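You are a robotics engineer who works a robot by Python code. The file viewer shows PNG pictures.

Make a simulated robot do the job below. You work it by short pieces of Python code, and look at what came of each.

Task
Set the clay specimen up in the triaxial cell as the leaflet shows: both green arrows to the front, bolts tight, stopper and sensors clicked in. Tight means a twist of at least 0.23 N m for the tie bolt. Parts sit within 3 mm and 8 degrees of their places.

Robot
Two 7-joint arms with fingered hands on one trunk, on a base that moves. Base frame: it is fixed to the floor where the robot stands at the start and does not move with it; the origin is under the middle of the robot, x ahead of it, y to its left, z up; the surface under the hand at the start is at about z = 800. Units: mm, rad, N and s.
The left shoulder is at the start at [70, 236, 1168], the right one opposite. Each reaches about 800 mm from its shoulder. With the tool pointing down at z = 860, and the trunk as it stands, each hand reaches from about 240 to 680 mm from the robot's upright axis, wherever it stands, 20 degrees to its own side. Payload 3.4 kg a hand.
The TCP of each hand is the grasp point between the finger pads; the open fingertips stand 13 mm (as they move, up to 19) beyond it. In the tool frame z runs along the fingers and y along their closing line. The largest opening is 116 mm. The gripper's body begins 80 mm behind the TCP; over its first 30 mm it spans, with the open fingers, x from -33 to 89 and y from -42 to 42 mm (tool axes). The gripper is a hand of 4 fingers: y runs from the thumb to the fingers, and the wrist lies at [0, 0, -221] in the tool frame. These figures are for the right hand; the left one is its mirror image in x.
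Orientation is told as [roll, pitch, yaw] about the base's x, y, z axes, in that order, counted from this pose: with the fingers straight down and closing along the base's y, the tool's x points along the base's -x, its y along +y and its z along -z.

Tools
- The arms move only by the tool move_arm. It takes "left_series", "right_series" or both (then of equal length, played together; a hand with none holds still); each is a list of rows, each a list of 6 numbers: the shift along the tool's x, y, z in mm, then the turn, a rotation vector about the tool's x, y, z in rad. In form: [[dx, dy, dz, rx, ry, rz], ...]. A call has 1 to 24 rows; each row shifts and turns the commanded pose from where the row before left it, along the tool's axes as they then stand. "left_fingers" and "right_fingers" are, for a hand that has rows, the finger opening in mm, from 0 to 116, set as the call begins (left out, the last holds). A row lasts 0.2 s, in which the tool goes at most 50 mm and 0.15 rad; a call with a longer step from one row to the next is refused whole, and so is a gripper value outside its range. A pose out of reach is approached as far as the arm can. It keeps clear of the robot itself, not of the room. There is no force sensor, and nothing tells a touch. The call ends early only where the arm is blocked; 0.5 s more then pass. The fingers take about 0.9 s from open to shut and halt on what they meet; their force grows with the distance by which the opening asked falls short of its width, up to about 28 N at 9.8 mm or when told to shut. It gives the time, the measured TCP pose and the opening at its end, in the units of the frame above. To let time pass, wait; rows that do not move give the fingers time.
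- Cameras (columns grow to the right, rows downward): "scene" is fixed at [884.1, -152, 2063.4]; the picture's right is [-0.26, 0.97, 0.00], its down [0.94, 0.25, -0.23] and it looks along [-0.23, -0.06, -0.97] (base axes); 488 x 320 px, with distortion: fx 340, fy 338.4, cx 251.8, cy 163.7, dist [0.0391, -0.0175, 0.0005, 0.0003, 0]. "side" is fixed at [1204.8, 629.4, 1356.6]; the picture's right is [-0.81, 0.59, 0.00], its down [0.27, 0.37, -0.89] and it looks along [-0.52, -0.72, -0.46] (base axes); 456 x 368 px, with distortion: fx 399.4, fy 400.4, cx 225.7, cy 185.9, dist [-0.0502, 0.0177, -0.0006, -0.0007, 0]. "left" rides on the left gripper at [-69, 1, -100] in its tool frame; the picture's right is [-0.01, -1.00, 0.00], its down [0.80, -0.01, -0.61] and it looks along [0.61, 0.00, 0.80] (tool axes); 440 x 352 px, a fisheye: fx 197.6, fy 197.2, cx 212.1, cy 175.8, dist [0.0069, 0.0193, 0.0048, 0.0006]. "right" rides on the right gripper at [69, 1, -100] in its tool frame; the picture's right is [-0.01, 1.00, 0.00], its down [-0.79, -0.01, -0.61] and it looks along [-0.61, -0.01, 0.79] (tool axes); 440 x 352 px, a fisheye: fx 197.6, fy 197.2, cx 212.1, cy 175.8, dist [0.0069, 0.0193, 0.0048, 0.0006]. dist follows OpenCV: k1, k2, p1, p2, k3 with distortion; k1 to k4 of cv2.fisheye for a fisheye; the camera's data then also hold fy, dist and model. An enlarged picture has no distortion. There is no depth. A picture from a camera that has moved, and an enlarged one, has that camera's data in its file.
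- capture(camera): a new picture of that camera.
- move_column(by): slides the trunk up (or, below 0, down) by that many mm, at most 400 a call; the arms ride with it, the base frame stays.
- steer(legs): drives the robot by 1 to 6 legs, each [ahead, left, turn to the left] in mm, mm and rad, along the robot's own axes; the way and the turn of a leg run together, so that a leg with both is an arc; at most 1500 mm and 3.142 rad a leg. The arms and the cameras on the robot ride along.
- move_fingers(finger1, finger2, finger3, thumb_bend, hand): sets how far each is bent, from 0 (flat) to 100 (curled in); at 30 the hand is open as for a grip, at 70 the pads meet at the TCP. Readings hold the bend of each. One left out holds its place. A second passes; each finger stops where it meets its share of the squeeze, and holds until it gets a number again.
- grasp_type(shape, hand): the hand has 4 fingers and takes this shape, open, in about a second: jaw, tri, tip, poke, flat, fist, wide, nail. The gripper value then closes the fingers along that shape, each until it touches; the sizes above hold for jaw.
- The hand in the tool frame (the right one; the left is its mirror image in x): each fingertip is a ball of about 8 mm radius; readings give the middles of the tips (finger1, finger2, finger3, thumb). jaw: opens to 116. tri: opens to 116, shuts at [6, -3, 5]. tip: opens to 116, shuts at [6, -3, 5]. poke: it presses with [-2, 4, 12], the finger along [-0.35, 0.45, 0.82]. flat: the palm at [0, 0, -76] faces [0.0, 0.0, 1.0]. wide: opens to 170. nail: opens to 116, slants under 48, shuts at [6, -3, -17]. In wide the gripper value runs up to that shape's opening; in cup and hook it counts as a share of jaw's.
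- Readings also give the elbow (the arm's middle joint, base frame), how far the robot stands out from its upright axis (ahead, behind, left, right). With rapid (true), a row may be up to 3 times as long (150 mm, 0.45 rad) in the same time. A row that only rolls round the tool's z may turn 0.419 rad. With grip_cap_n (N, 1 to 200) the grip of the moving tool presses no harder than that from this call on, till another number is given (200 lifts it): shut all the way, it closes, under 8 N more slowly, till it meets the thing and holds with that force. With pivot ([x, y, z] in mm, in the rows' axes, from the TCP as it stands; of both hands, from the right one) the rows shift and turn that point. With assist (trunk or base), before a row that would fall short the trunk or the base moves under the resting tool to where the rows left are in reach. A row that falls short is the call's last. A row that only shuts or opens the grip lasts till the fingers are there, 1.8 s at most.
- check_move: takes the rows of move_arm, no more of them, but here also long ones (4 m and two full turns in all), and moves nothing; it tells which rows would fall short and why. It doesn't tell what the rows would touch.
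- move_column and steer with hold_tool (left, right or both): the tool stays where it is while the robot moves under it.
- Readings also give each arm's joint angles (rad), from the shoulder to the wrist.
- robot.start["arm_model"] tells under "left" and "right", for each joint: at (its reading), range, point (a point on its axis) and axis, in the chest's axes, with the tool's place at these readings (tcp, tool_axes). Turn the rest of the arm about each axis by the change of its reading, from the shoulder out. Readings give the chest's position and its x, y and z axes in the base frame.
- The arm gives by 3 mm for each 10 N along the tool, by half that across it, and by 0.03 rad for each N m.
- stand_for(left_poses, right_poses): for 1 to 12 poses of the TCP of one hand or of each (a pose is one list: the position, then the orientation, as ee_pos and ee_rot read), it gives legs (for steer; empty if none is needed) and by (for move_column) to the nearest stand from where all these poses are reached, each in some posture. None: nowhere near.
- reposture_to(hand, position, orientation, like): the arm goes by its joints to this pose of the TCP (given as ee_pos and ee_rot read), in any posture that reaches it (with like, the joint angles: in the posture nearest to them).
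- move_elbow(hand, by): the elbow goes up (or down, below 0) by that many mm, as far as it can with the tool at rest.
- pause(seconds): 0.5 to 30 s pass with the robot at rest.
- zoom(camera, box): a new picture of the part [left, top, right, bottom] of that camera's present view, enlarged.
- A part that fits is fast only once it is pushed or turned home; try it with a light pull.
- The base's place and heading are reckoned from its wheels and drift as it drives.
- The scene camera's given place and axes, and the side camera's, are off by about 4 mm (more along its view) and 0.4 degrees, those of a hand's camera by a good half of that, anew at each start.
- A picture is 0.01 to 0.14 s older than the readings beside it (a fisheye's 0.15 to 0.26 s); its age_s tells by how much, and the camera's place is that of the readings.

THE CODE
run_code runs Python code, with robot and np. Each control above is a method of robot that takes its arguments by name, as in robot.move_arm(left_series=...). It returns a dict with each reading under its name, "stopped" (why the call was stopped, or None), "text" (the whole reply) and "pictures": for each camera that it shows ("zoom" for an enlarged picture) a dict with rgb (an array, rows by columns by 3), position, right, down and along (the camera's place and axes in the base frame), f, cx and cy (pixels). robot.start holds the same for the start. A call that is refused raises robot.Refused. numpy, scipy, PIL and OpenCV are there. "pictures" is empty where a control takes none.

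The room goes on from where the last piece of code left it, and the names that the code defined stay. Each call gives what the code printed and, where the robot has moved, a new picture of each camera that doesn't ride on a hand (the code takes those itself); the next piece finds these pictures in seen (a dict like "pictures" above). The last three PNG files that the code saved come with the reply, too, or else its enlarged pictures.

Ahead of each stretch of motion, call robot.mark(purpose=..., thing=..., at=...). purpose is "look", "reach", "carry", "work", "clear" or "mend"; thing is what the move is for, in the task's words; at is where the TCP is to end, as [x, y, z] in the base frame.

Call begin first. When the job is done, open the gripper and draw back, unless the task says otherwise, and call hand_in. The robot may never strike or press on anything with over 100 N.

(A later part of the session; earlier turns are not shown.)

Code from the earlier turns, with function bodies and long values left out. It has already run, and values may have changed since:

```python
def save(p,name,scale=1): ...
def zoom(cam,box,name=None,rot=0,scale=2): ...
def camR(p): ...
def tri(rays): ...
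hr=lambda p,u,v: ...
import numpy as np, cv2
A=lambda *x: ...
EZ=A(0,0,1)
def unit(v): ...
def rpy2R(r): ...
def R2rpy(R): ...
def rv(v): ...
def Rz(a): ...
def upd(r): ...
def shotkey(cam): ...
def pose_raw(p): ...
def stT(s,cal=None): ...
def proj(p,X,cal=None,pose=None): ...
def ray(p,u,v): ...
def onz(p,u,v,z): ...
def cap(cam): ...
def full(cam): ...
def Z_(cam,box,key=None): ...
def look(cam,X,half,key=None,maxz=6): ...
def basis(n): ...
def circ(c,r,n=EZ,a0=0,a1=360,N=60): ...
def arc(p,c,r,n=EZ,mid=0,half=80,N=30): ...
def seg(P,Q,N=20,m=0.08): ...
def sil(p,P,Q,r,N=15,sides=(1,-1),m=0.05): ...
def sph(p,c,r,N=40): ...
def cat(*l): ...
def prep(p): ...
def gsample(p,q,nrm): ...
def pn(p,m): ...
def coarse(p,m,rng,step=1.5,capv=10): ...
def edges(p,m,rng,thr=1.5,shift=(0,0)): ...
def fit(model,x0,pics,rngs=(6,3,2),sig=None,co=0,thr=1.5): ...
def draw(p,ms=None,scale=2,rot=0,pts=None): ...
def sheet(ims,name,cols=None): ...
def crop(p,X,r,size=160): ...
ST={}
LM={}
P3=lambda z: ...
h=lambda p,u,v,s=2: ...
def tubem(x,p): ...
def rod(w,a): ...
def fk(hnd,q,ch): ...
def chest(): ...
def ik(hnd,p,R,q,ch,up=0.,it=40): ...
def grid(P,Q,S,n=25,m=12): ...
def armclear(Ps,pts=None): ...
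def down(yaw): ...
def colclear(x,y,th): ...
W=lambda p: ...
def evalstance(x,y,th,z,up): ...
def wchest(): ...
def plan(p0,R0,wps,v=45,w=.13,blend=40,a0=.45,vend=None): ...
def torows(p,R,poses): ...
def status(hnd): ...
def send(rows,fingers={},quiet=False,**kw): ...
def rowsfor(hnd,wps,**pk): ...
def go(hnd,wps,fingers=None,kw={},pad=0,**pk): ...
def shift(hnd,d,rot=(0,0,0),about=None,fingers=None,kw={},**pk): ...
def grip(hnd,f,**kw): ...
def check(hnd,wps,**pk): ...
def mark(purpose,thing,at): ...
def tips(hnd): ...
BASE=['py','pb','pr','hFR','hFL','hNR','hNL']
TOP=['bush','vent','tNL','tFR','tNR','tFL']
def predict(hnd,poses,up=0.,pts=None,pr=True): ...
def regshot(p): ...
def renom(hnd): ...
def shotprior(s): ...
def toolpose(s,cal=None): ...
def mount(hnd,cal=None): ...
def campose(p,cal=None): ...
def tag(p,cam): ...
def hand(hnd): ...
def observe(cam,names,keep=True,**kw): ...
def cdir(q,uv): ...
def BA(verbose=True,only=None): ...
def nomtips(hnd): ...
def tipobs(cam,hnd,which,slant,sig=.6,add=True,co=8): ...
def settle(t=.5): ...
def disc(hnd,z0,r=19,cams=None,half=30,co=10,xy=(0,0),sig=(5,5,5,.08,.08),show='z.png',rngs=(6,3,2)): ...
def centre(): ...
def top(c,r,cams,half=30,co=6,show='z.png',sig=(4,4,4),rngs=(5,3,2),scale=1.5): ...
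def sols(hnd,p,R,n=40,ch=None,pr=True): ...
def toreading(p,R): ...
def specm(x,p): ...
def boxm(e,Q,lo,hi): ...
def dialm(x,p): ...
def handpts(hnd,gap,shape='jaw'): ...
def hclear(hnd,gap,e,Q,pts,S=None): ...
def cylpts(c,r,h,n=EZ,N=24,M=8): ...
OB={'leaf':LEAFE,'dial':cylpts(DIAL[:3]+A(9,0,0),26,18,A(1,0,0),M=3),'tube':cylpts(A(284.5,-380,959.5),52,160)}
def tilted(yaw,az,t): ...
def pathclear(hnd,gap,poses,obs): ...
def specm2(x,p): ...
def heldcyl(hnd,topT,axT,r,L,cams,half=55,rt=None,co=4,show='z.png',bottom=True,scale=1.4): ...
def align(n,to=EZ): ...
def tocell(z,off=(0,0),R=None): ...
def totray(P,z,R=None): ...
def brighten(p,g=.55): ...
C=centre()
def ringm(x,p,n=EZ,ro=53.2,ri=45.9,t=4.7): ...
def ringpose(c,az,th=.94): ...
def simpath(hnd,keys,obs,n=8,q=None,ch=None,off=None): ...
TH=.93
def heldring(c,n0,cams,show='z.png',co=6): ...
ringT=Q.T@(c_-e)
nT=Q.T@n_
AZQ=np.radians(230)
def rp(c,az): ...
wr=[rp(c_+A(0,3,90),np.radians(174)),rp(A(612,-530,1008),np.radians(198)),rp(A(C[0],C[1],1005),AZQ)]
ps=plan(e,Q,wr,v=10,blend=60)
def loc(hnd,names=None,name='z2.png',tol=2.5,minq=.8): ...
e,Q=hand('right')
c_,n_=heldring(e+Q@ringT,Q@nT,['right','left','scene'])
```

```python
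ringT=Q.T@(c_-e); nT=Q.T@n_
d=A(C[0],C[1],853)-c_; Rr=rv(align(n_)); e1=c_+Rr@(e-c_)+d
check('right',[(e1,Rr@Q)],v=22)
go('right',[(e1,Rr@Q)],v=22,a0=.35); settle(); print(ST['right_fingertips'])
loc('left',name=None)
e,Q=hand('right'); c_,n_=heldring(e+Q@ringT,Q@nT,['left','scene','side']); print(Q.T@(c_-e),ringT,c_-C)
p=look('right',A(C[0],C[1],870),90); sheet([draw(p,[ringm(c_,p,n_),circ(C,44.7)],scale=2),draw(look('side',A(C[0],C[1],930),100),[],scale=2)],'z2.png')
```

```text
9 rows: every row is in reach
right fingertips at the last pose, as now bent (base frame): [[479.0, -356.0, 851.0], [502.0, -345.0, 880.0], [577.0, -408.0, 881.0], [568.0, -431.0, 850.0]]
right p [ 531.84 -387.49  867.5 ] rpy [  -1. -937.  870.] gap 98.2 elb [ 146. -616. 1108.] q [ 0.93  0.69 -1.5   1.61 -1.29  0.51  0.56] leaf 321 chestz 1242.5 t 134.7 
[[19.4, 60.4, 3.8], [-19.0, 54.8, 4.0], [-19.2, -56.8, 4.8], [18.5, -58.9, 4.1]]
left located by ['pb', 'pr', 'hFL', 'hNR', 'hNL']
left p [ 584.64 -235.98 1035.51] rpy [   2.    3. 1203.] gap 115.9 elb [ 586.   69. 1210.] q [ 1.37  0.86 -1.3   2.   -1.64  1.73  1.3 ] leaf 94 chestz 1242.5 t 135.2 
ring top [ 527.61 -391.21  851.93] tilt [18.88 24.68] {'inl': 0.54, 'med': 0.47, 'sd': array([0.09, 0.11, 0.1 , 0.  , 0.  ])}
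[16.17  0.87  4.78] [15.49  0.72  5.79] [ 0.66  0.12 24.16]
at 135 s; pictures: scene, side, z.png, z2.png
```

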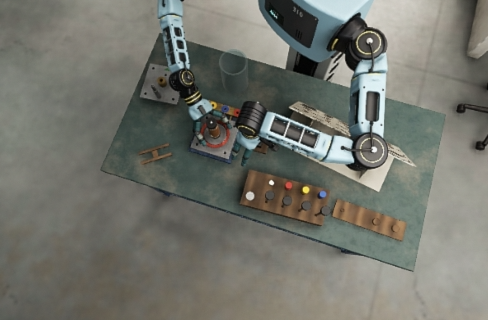

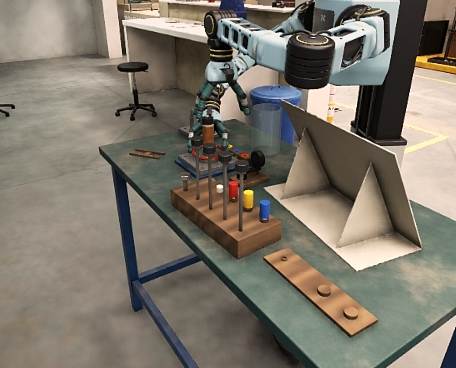

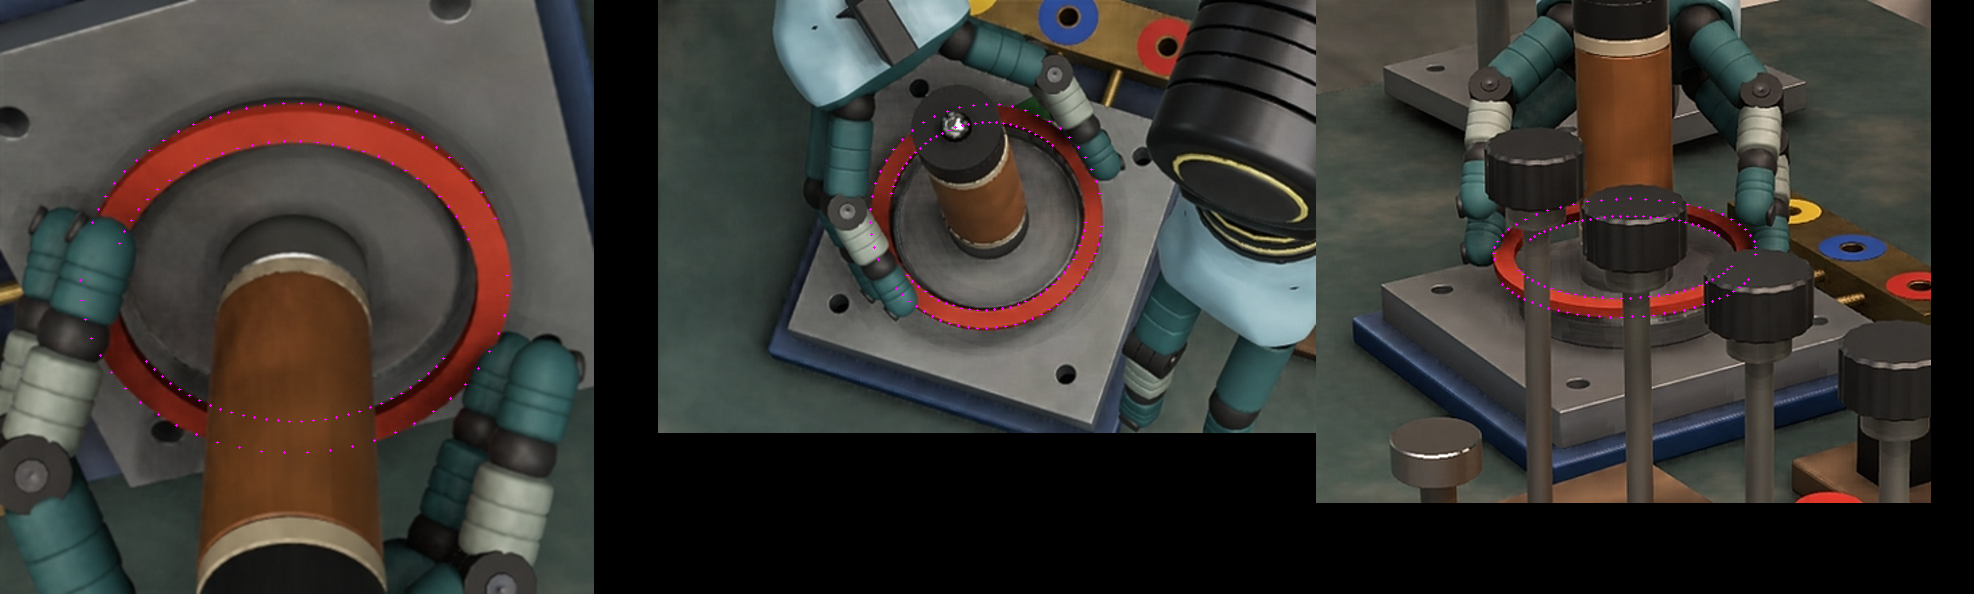

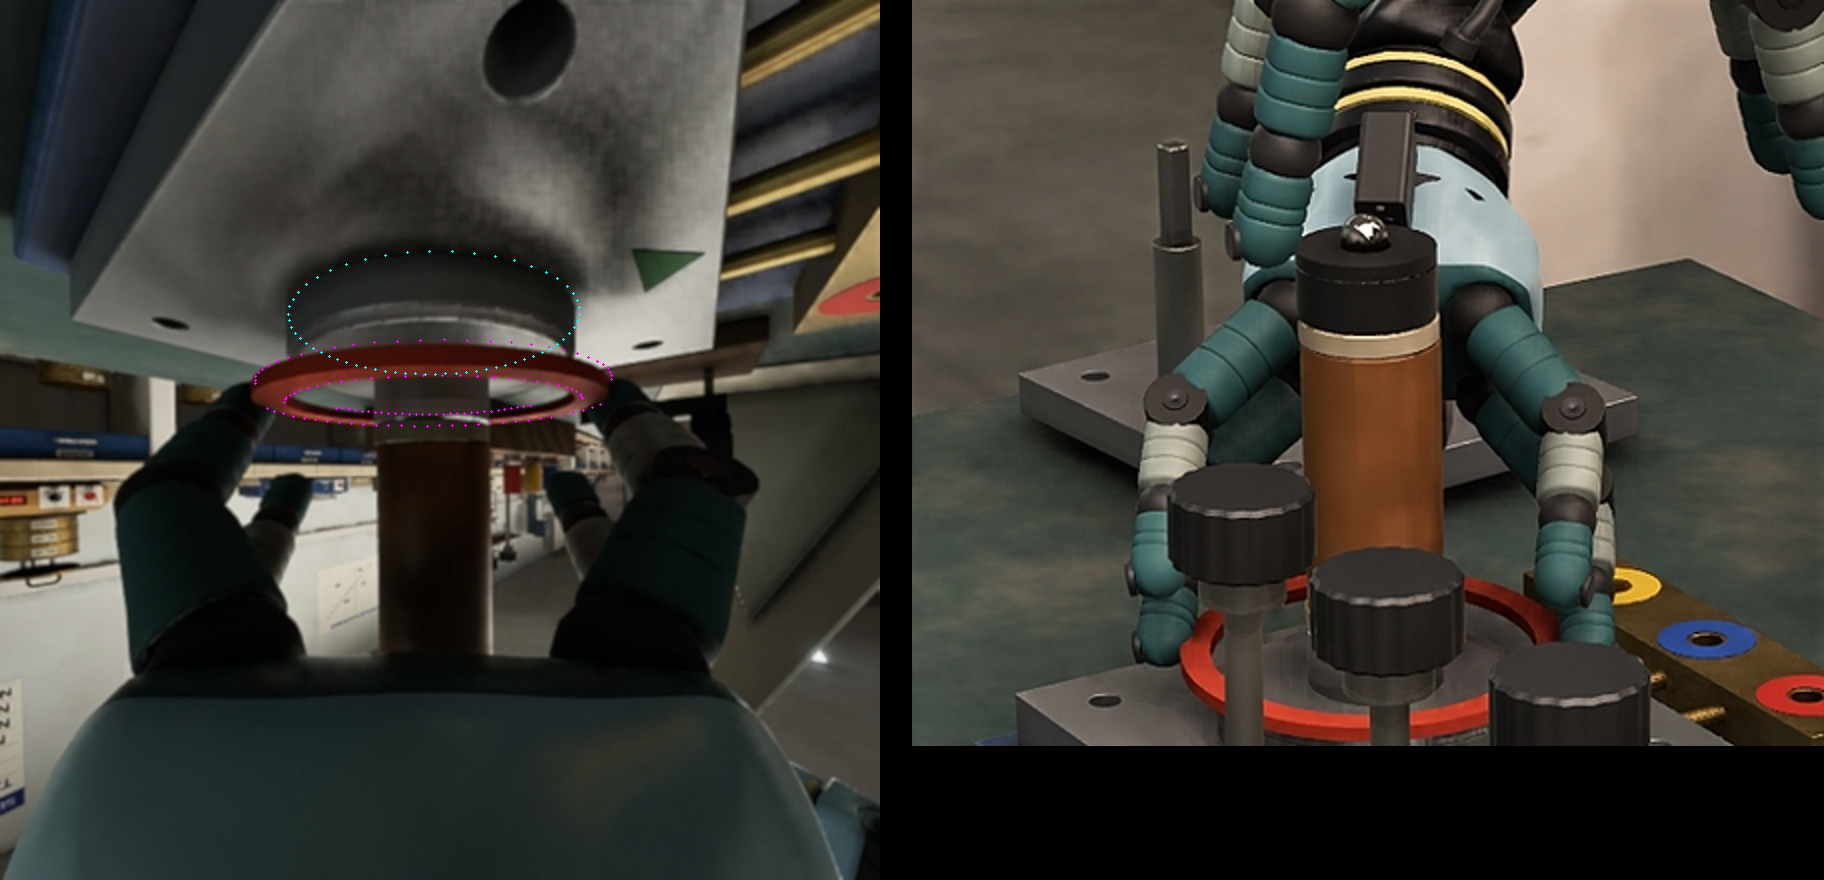

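```python
ringT=Q.T@(c_-e); nT=Q.T@n_; T=tips('right'); print(T[[0,3],2])
dz=C[2]+8.8-T[[0,3],2].min(); d=A(C[0]-c_[0],C[1]-c_[1],dz); print(d)
go('right',[(e+A(d[0],d[1],-3),Q),(e+d,Q)],v=5); settle(); print(ST['right_fingertips'])
loc('left',name=None)
e,Q=hand('right'); c_,n_=heldring(e+Q@ringT,Q@nT,['left','scene','right']); print(c_-C)
```

```text
[850.34 851.04]
[ -0.66  -0.12 -13.78]
right p [ 530.84 -387.6   855.5 ] rpy [  -5. -935.  875.] gap 98.1 elb [ 146. -611. 1100.] q [ 0.9   0.68 -1.49  1.57 -1.28  0.5   0.52] leaf 320 chestz 1242.5 t 136.8 
[[18.6, 58.5, 5.7], [-19.1, 51.3, 6.0], [-18.6, -52.7, 5.6], [17.8, -59.1, 3.9]]
left located by ['pb', 'pr', 'hFL', 'hNR', 'hNL']
left p [ 584.54 -235.89 1035.54] rpy [   1.    3. 1202.] gap 115.9 elb [ 586.   69. 1210.] q [ 1.37  0.86 -1.3   2.   -1.64  1.73  1.3 ] leaf 94 chestz 1242.5 t 137.4 
ring top [ 526.73 -390.98  836.43] tilt [51.17 52.79] {'inl': 0.4, 'med': 0.66, 'sd': array([0.09, 0.11, 0.09, 0.  , 0.  ])}
[-0.23  0.35  8.66]
at 137 s; pictures: scene, side, z.png
```

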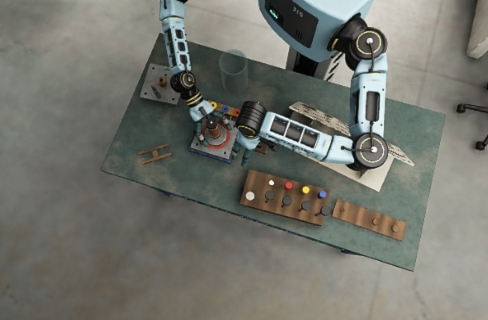

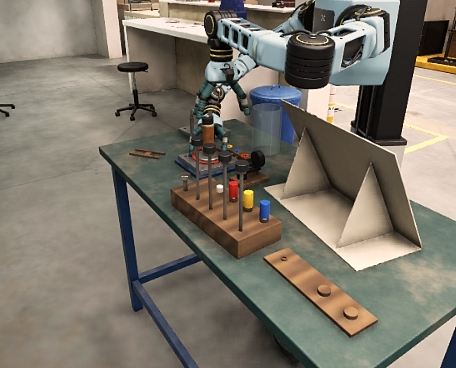

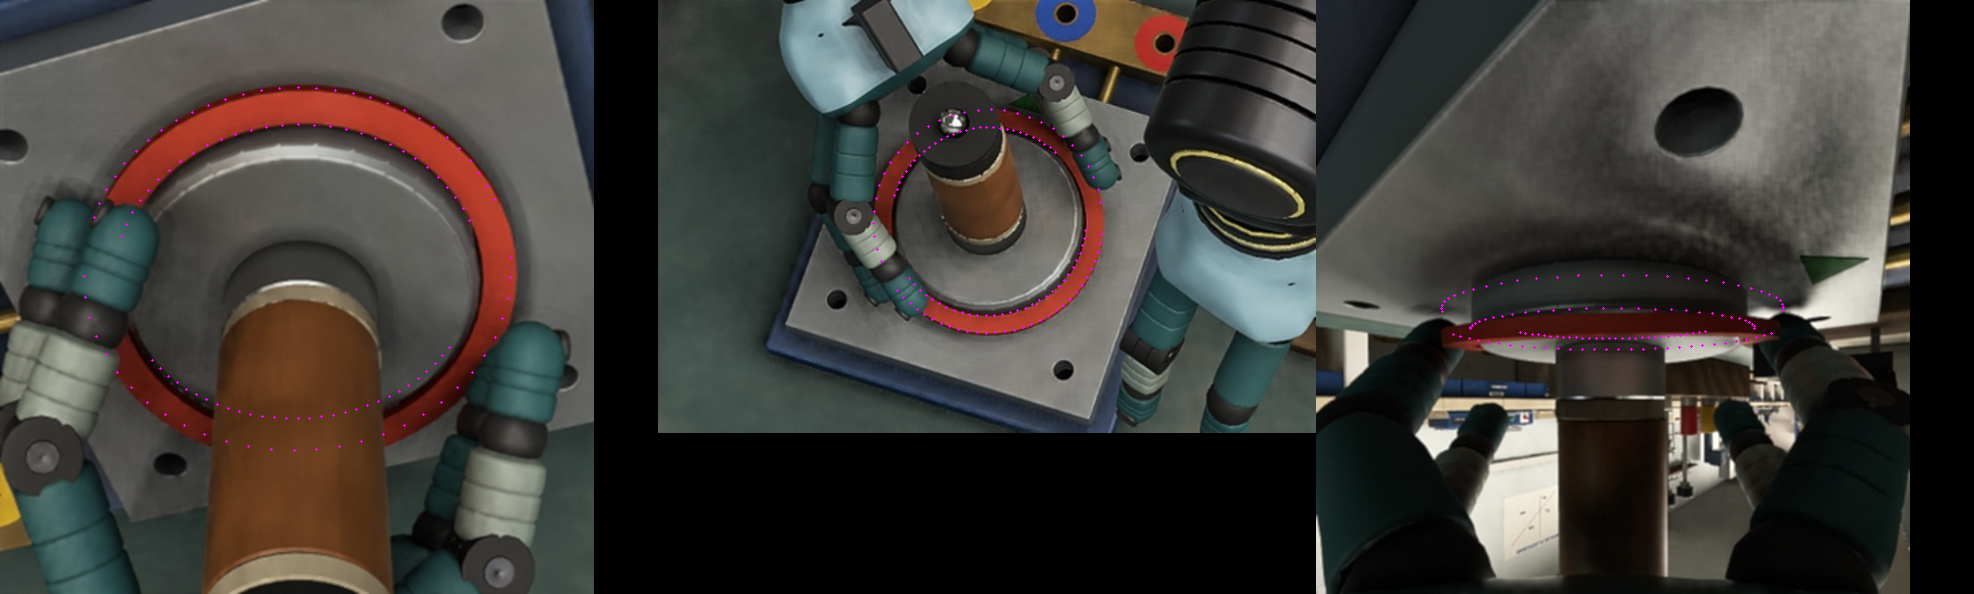

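```python
c_,n_=heldring(A(C[0],C[1],838.5),unit(A(.07,.08,1)),['left','scene','right'],co=4); print(c_-C)
p=look('right',A(C[0]-28,C[1]-33,838),30); p2=look('left',A(C[0]+20,C[1]+45,835),25)
sheet([draw(brighten(p),[circ(C,44.7),circ(C+EZ*11,44.7),circ(C+EZ*14,42)],scale=2),draw(p2,[],scale=2)],'z2.png')
```

```text
ring top [ 527.16 -390.21  838.51] tilt [62.17 89.85] {'inl': 0.47, 'med': 0.4, 'sd': array([0.06, 0.08, 0.09, 0.  , 0.  ])}
[ 0.21  1.12 10.75]
at 137 s; pictures: z.png, z2.png
```

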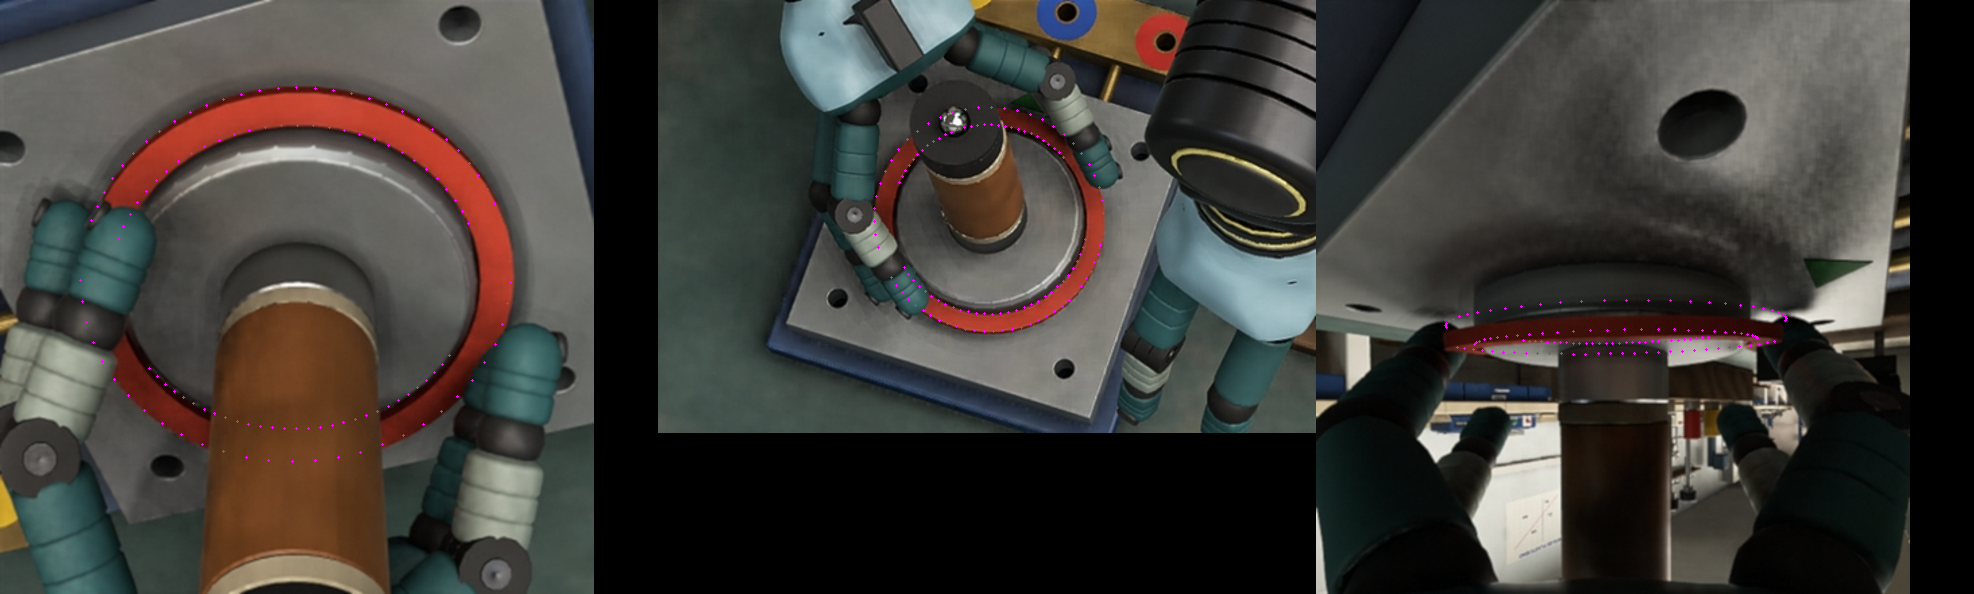

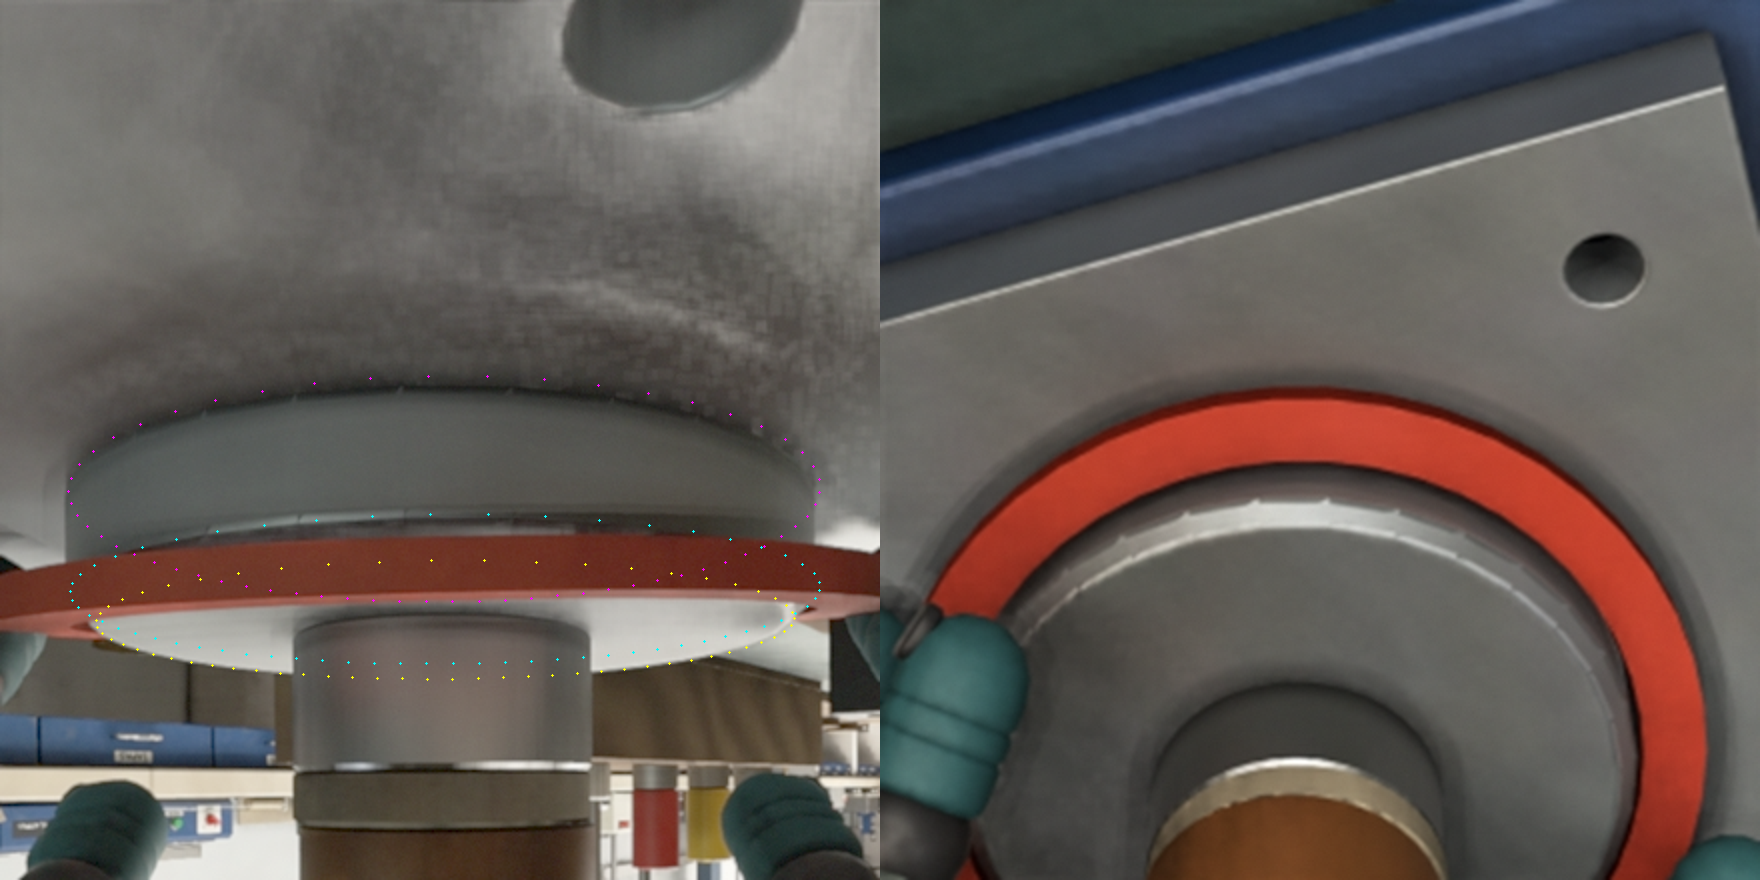

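```python
shift('right',1.8*A(np.cos(AZQ),np.sin(AZQ),0),v=2)
mark('clear','seal ring',hand('right')[0]+A(-60,-70,60))
grip('right',116); settle(); loc('left',name=None)
c_,n_=heldring(A(C[0],C[1],833),EZ,['left','scene','right'],co=4); print(c_-C)
```

```text
right p [ 528.95 -388.31  856.1 ] rpy [  -2. -937.  873.] gap 97.0 elb [ 146. -612. 1101.] q [ 0.9   0.68 -1.49  1.58 -1.28  0.5   0.52] leaf 321 chestz 1242.5 t 138.4 
right p [ 528.85 -388.21  856.2 ] rpy [  -2. -937.  873.] gap 114.6 elb [ 146. -612. 1101.] q [ 0.9   0.68 -1.49  1.58 -1.28  0.5   0.52] leaf 321 chestz 1242.5 t 139.6 
left located by ['pb', 'pr', 'hFL', 'hNR', 'hNL']
left p [ 584.6  -235.79 1035.62] rpy [   1.    3. 1202.] gap 115.9 elb [ 586.   69. 1210.] q [ 1.37  0.86 -1.3   2.   -1.64  1.73  1.3 ] leaf 94 chestz 1242.5 t 140.1 
ring top [ 526.88 -390.87  833.45] tilt [ -1.83 -16.44] {'inl': 0.5, 'med': 0.44, 'sd': array([0.06, 0.08, 0.07, 0.  , 0.  ])}
[-0.08  0.46  5.69]
at 140 s; pictures: scene, side, z.png
```

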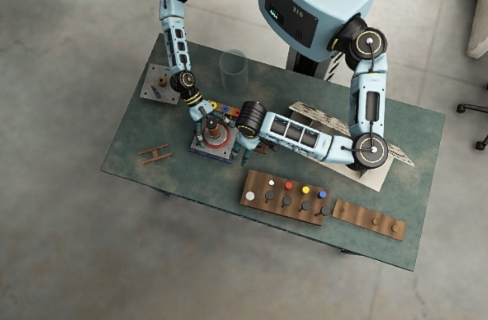

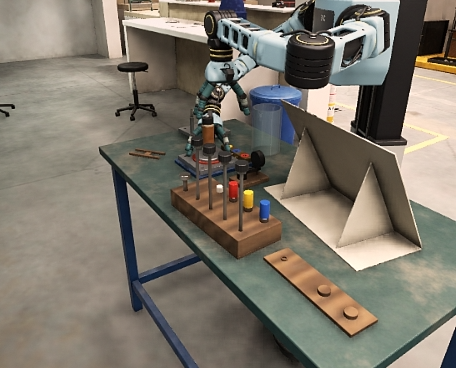

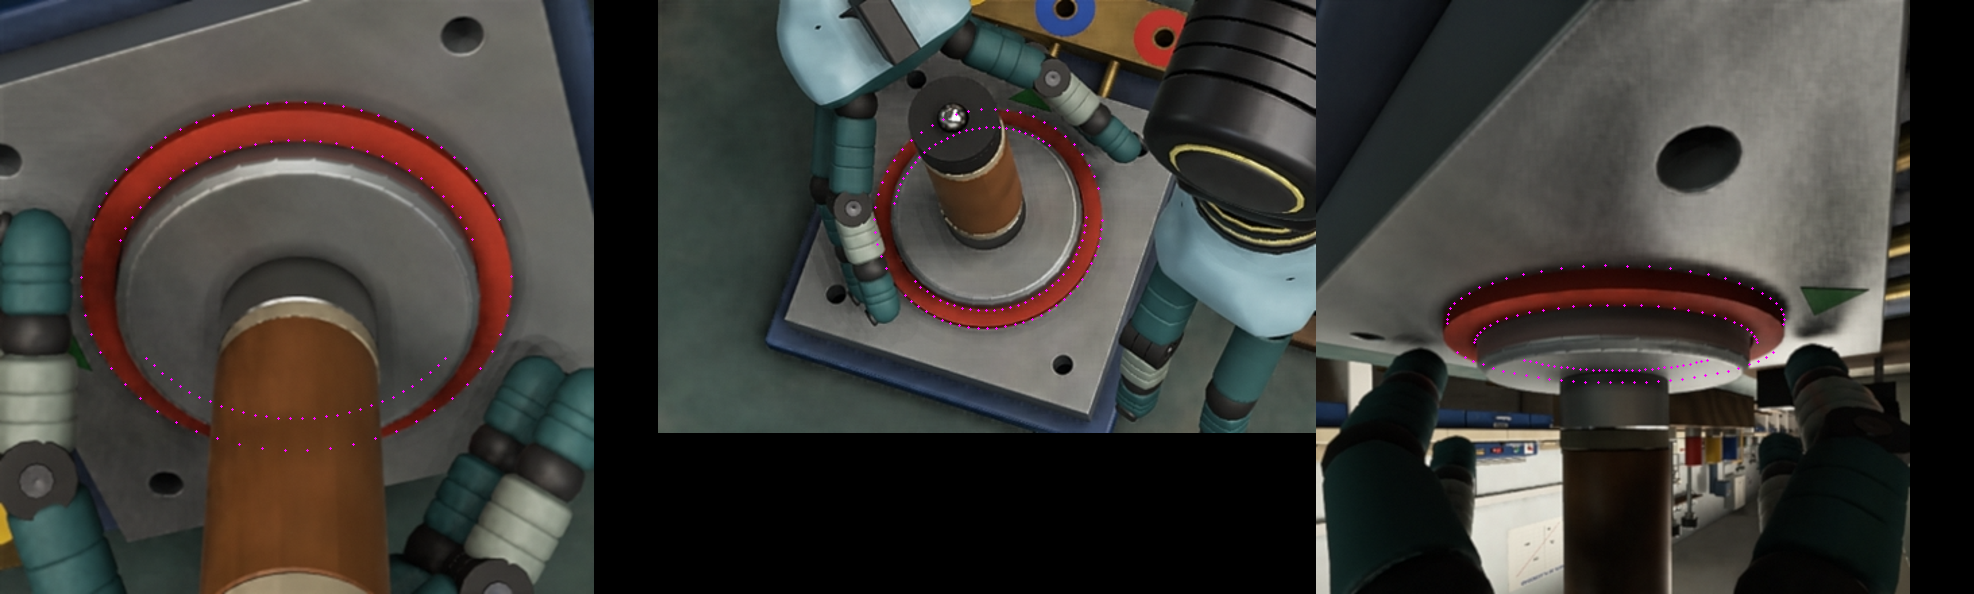

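```python
e,Q=hand('right'); back=A(np.cos(AZQ),np.sin(AZQ),0); BU=LM['bush']
wr=[(e+back*30+EZ*22,Q),(e+back*85+EZ*85,tilted(AZQ-np.pi,AZQ,.8)),(A(400,-600,1000),tilted(.9,AZQ,.3)),(A(BU[0],BU[1],985),down(.93))]
ps=plan(e,Q,wr,v=10,blend=40); print(pathclear('right',116,ps,{k:OB[k] for k in('stack','post','tube','plate')}))
TB=A(284.5,-380,959.5); el,Ql=hand('left')
wl=[(A(420,-320,1050),None),(A(TB[0]+15,TB[1]+8,1030),None),(A(TB[0],TB[1],995),down(1.2))]
print(pathclear('left',116,plan(el,Ql,wl,v=10),{k:OB[k] for k in('stack','leaf','tube')}))
rr=rowsfor('right',wr,v=38,blend=40,a0=.3); rl=[[0.]*6]*5+rowsfor('left',wl,v=40,blend=60); print(len(rr),len(rl))
t=robot.check_move(right_series=rr+[[0.]*6]*(len(rl)-len(rr)),left_series=rl+[[0.]*6]*(len(rr)-len(rl)))['text']; print(t[:300])
if t.startswith('every'):
    mark('reach','clear tube',TB-EZ*15)
    send({'left':rl,'right':rr}); settle()
    loc('right',BASE+TOP,name='z2.png'); loc('left',BASE+TOP,name=None)
    c_,n_=heldring(A(C[0],C[1],832.7),EZ,['right','scene','side'],co=3); print(c_-C)
```

```text
{'stack': (25.1, [-45.0, 0.0, -99.0]), 'post': (58.1, [-19.0, -66.0, 5.0]), 'tube': (63.6, [19.0, 70.0, -45.0]), 'plate': (4.5, [19.0, 66.0, 5.0])}
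{'stack': (72.8, [19.0, -66.0, 5.0]), 'leaf': (65.1, [-19.0, 69.0, -37.0]), 'tube': (26.8, [-19.0, 66.0, 5.0])}
13 16
every row is in reach
left fingertips at the last pose, as now bent (base frame): [[227.0, -336.0, 989.0], [213.0, -371.0, 988.0], [336.0, -420.0, 989.0], [350.0, -385.0, 989.0]]
right fingertips at the last pose, as now bent (base frame): [[303.0, -627.0, 979.0], [326.0, -597.0, 978.0], [431.0, -67
left p [ 285.39 -378.73  994.2 ] rpy [   3.   -3. 1197.] gap 116.0 elb [ 513. -178. 1205.] q [ 1.42 -0.1  -1.58  1.87 -1.71  1.62  2.15] leaf 89 chestz 1246.1 t 144.5 
right p [ 372.88 -653.26  981.9 ] rpy [ -2.  -4. 929.] gap 114.5 elb [  66. -666. 1229.] q [ 1.45  1.12 -1.54  1.82 -1.65  1.5   0.79] leaf 425 chestz 1246.1 t 144.5 
right located by ['py', 'pb', 'pr', 'hFR', 'hNR', 'hNL', 'bush', 'vent', 'tNL', 'tFR', 'tNR', 'tFL']
right p [ 371.56 -652.71  982.44] rpy [ -2.  -3. 929.] gap 114.5 elb [  66. -666. 1229.] q [ 1.45  1.12 -1.54  1.82 -1.65  1.5   0.79] leaf 425 chestz 1246.1 t 145.0 
left located by ['py', 'pb', 'pr', 'hFR', 'hFL', 'hNR', 'hNL', 'vent', 'tNL', 'tNR']
left p [ 283.7  -378.81  993.97] rpy [  -1.   -3. 1196.] gap 116.0 elb [ 513. -178. 1205.] q [ 1.42 -0.1  -1.58  1.87 -1.71  1.62  2.15] leaf 89 chestz 1246.1 t 145.0 
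ring top [ 526.64 -391.73  832.34] tilt [ 1.8  -2.01] {'inl': 0.52, 'med': 0.42, 'sd': array([0.08, 0.11, 0.06, 0.  , 0.  ])}
[-0.32 -0.4   4.58]
at 145 s; pictures: scene, side, z2.png, z.png
```

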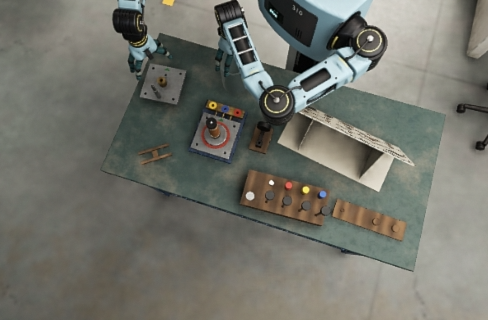

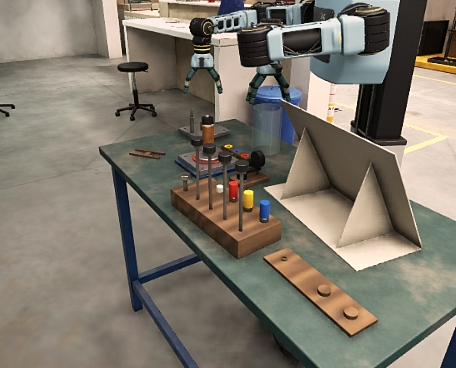

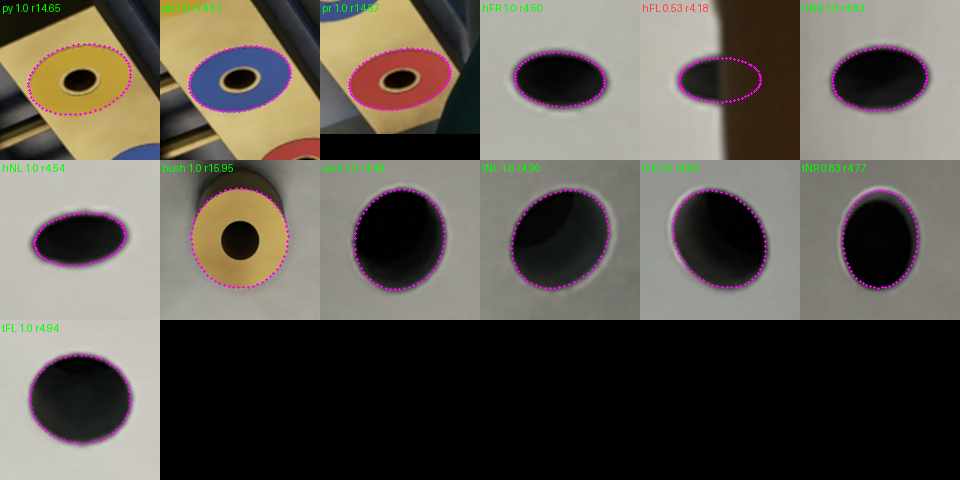

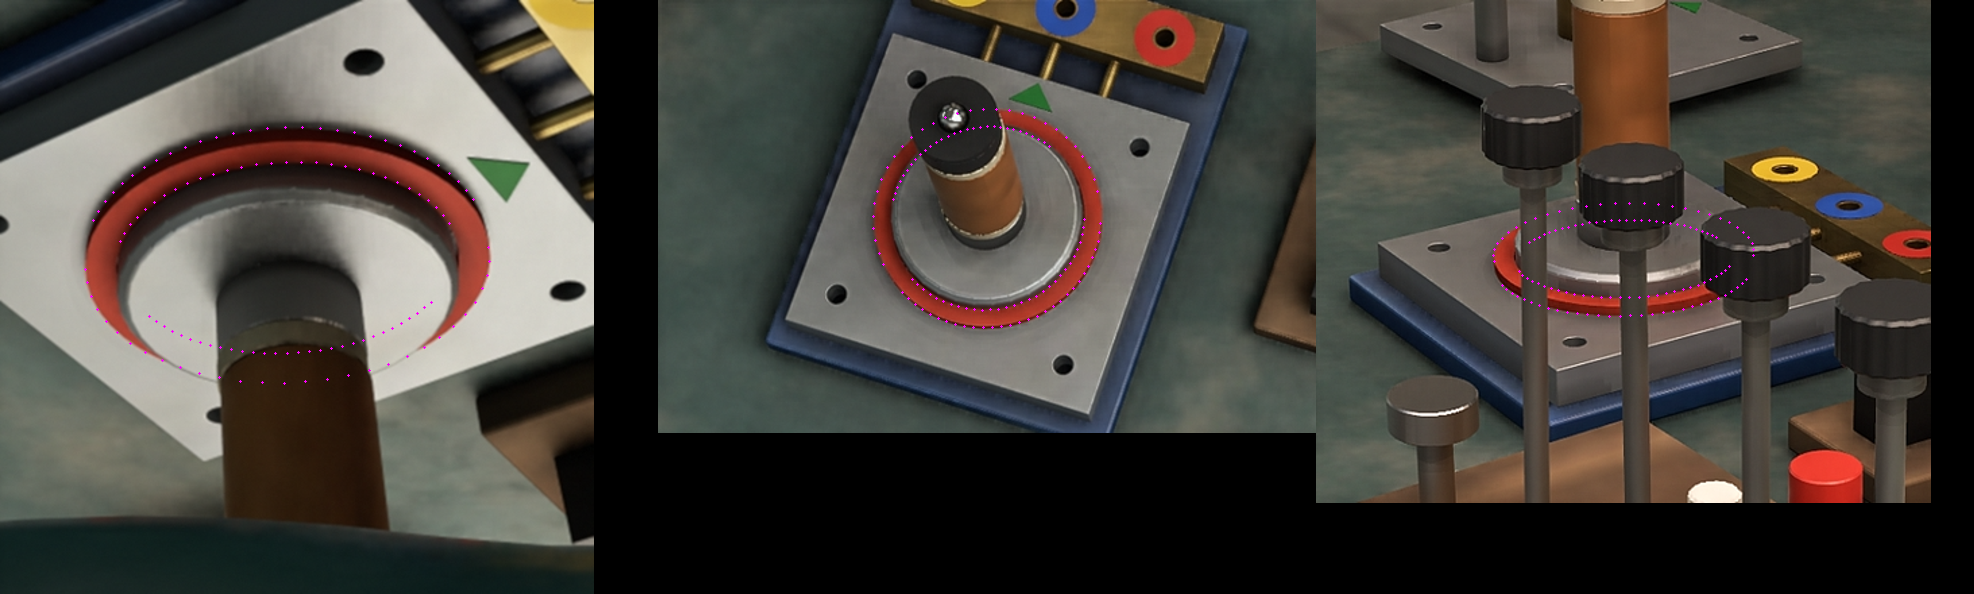

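```python
BA(); C=centre()
def tubem(x,p,n=EZ,L=160.,ro=51.5,ri=45.35):
    c=np.asarray(x[:3]); b=c-n*L; return cat(circ(c,ro,n),circ(c,ri,n),sil(p,c,b,ro,N=25),arc(p,b,ro,n,N=40))
ps=[look('left',TB-EZ*50,95),look('side',TB-EZ*80,95)]
x,i=fit(lambda x,p:tubem(x,p,EZ,x[3],x[4],x[5]),[*TB,160,51.5,45.35],ps,co=5,thr=.8,sig=[4,4,4,3,.5,.5]); print(x,i); TB=x[:3]
ims=[draw(p,scale=1.4) for p in ps]
if i['inl']>.45 and np.linalg.norm(TB-A(284.5,-380,959.5))<4:
    go('left',[(A(TB[0],TB[1],TB[2]+12),down(1.2)),(A(TB[0],TB[1],TB[2]-16),down(1.2))],v=18)
    grip('left',0,grip_cap_n=16); settle(); print(ST['left_fingertips'])
    ims.append(draw(look('side',TB-EZ*50,95),[],scale=1.4))
sheet(ims,'z.png')
```

```text
scene [-2.96 -2.61  4.48  0.97  0.05  3.47] +- [1.21 1.01 1.08 1.38 1.6  0.71]
side [-1.26  3.09  3.37 -0.75  2.72  7.16] +- [0.58 1.06 1.01 1.38 0.81 1.01]
left [-0.08  3.74  0.63  1.7   0.29 -0.64] +- [0.67 0.67 0.61 0.21 0.24 0.34]
right [ 8.85  3.33  1.99 -0.08  1.71 -1.41] +- [0.67 0.66 0.7  0.24 0.29 0.36]
('st', 1) [ 1.49 -0.18  5.51] +- [0.61 0.59 1.02]
('left', 1, (283.2, -377.3, 993.8)) [-0.91 -2.85 -0.2  -0.65 -0.8   0.96] +- [0.89 0.86 0.53 0.26 0.26 0.27]
('right', 1, (369.2, -652.8, 981.8)) [ 0.27  0.98  0.65 -0.68  0.97  0.28] +- [0.8  0.89 0.51 0.24 0.23 0.26]
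('left', 1, (283.2, -377.3, 993.8)) rms 0.15 [('hNR', 0.37)]
[ 284.08 -379.84  959.83  160.16   51.37   45.12] {'inl': 0.68, 'med': 0.13, 'sd': array([0.05, 0.06, 0.06, 0.14, 0.04, 0.06])}
left p [ 284.53 -380.32  945.1 ] rpy [   3.   -3. 1196.] gap 116.0 elb [ 509. -176. 1185.] q [ 1.35 -0.1  -1.69  1.83 -1.8   1.54  2.13] leaf 71 chestz 1246.1 t 146.4 
left p [ 284.63 -380.42  945.  ] rpy [   3.   -1. 1198.] gap 93.4 elb [ 510. -176. 1185.] q [ 1.35 -0.1  -1.69  1.83 -1.81  1.53  2.13] leaf 71 chestz 1246.1 t 148.0 
[[-19.1, 53.9, 6.6], [18.9, 53.9, 4.9], [18.9, -52.7, 5.1], [-19.5, -53.0, 5.3]]
at 148 s; pictures: scene, side, z.png
```

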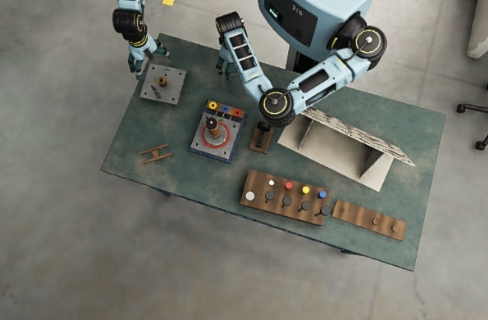

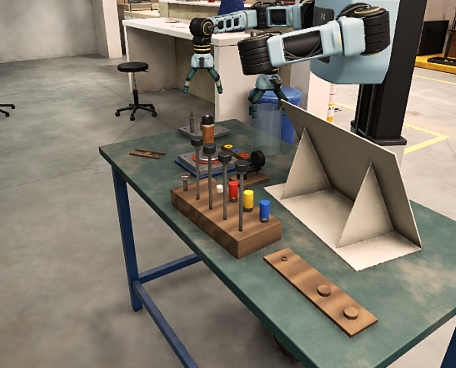

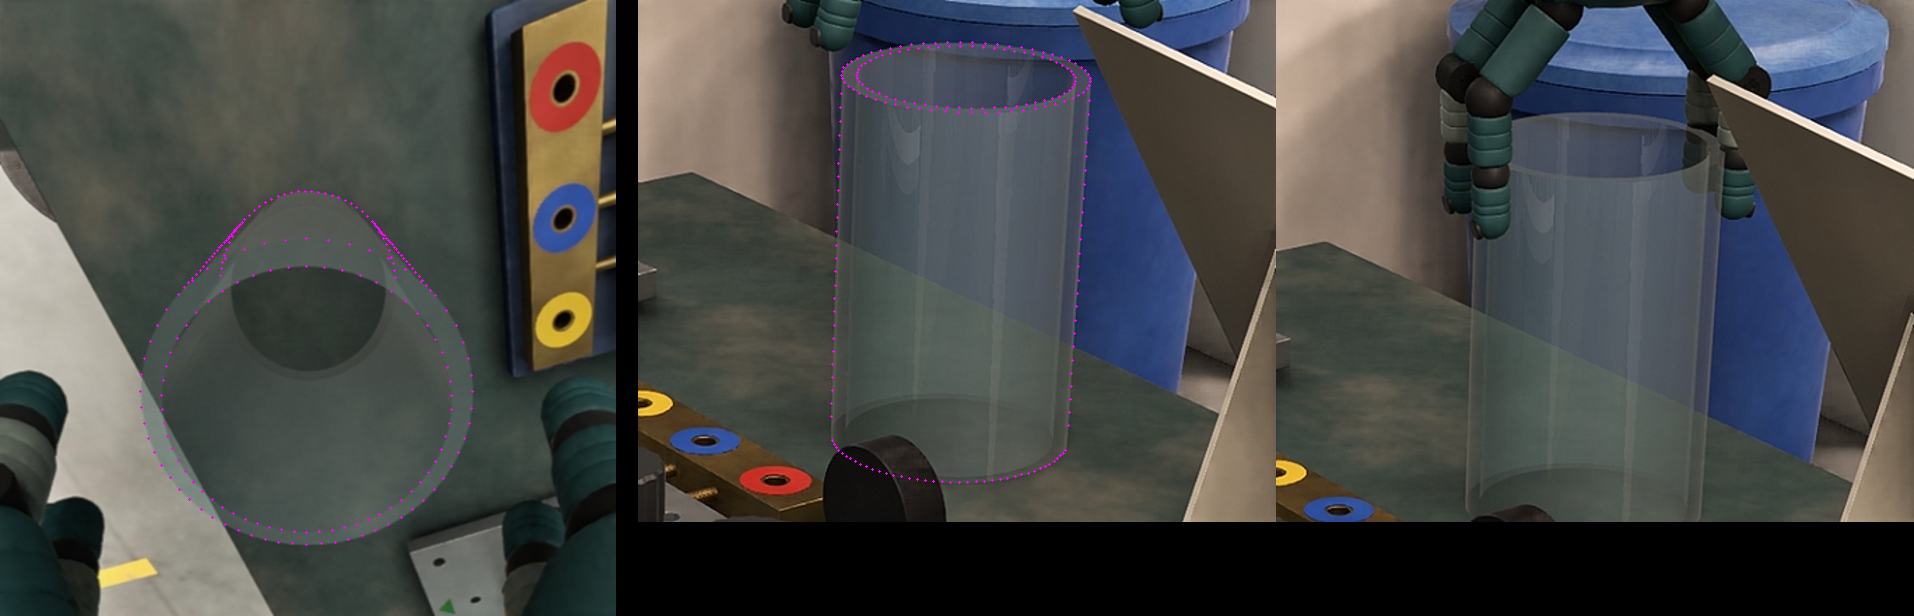

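```python
e,Q=hand('left'); tubeT=Q.T@(TB-e); tn=Q.T@EZ; print(tubeT)
mark('carry','clear tube',[C[0],C[1],977])
top_=A(C[0],C[1],0)-Q@tubeT*A(1,1,0)
wl=[(e+A(0,0,45),None),(A(385,-386,1148),None),(A(top_[0],top_[1],1150),None),(A(top_[0],top_[1],1085),None)]
ps=plan(e,Q,wl,v=8,blend=35)
print('tube to stack',min(np.linalg.norm(cylpts(p+R@tubeT,48.5,160,N=48,M=17)[:48*17,None]-OB['stack'][None],axis=2).min() for p,R in ps))
wl[-1]=(A(top_[0],top_[1],852+160-(TB[2]-e[2])),Q)
go('left',wl,v=32,blend=35,a0=.3); settle()
loc('left',name=None); loc('right',BASE+TOP,name=None)
def heldtube(cams=('left','right','side'),show='z.png',co=5):
    e,Q=hand('left'); c=e+Q@tubeT; n0=Q@tn
    ps=[look(k,c-n0*(50 if k=='left' else 85),95) for k in cams]
    x,i=fit(lambda x,p:tubem(x,p,unit(n0+A(x[3],x[4],0)),160,51.4,45.2),[*c,0,0],ps,co=co,thr=.8,sig=[4,4,4,.05,.05]); n=unit(n0+A(x[3],x[4],0))
    print('top-C',x[:3]-C,'bottom-C',x[:3]-n*160-C,'tilt',n[:2]*1e3,i)
    if show: sheet([draw(p,scale=1.4) for p in ps],show)
    return x[:3],n
t_,n_=heldtube()
```

```text
[ -0.29   0.64 -14.92]
tube to stack 29.221963256204464
left p [ 526.29 -390.79  996.  ] rpy [   3.   -3. 1198.] gap 92.5 elb [ 575.  -88. 1231.] q [ 1.54  0.29 -1.6   1.56 -1.6   1.53  1.45] leaf 110 chestz 1242.0 t 152.8 
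left located by ['py', 'pb', 'pr', 'hFR', 'hFL', 'hNL']
left p [ 527.65 -390.57  995.61] rpy [   2.   -3. 1197.] gap 92.0 elb [ 575.  -88. 1232.] q [ 1.54  0.29 -1.6   1.56 -1.6   1.53  1.45] leaf 110 chestz 1242.0 t 153.3 
right located by ['py', 'pb', 'pr', 'hFR', 'hNR', 'hNL', 'bush', 'vent', 'tNL', 'tFR', 'tNR', 'tFL']
right p [ 371.64 -652.43  982.53] rpy [ -1.  -3. 929.] gap 114.5 elb [  67. -665. 1230.] q [ 1.49  1.13 -1.58  1.83 -1.63  1.49  0.79] leaf 421 chestz 1242.0 t 153.3 
top-C [  0.8    0.88 184.07] bottom-C [ 1.    1.91 24.08] tilt [-1.26 -6.43] {'inl': 0.47, 'med': 0.32, 'sd': array([0.07, 0.06, 0.06, 0.  , 0.  ])}
at 153 s; pictures: scene, side, z.png
```

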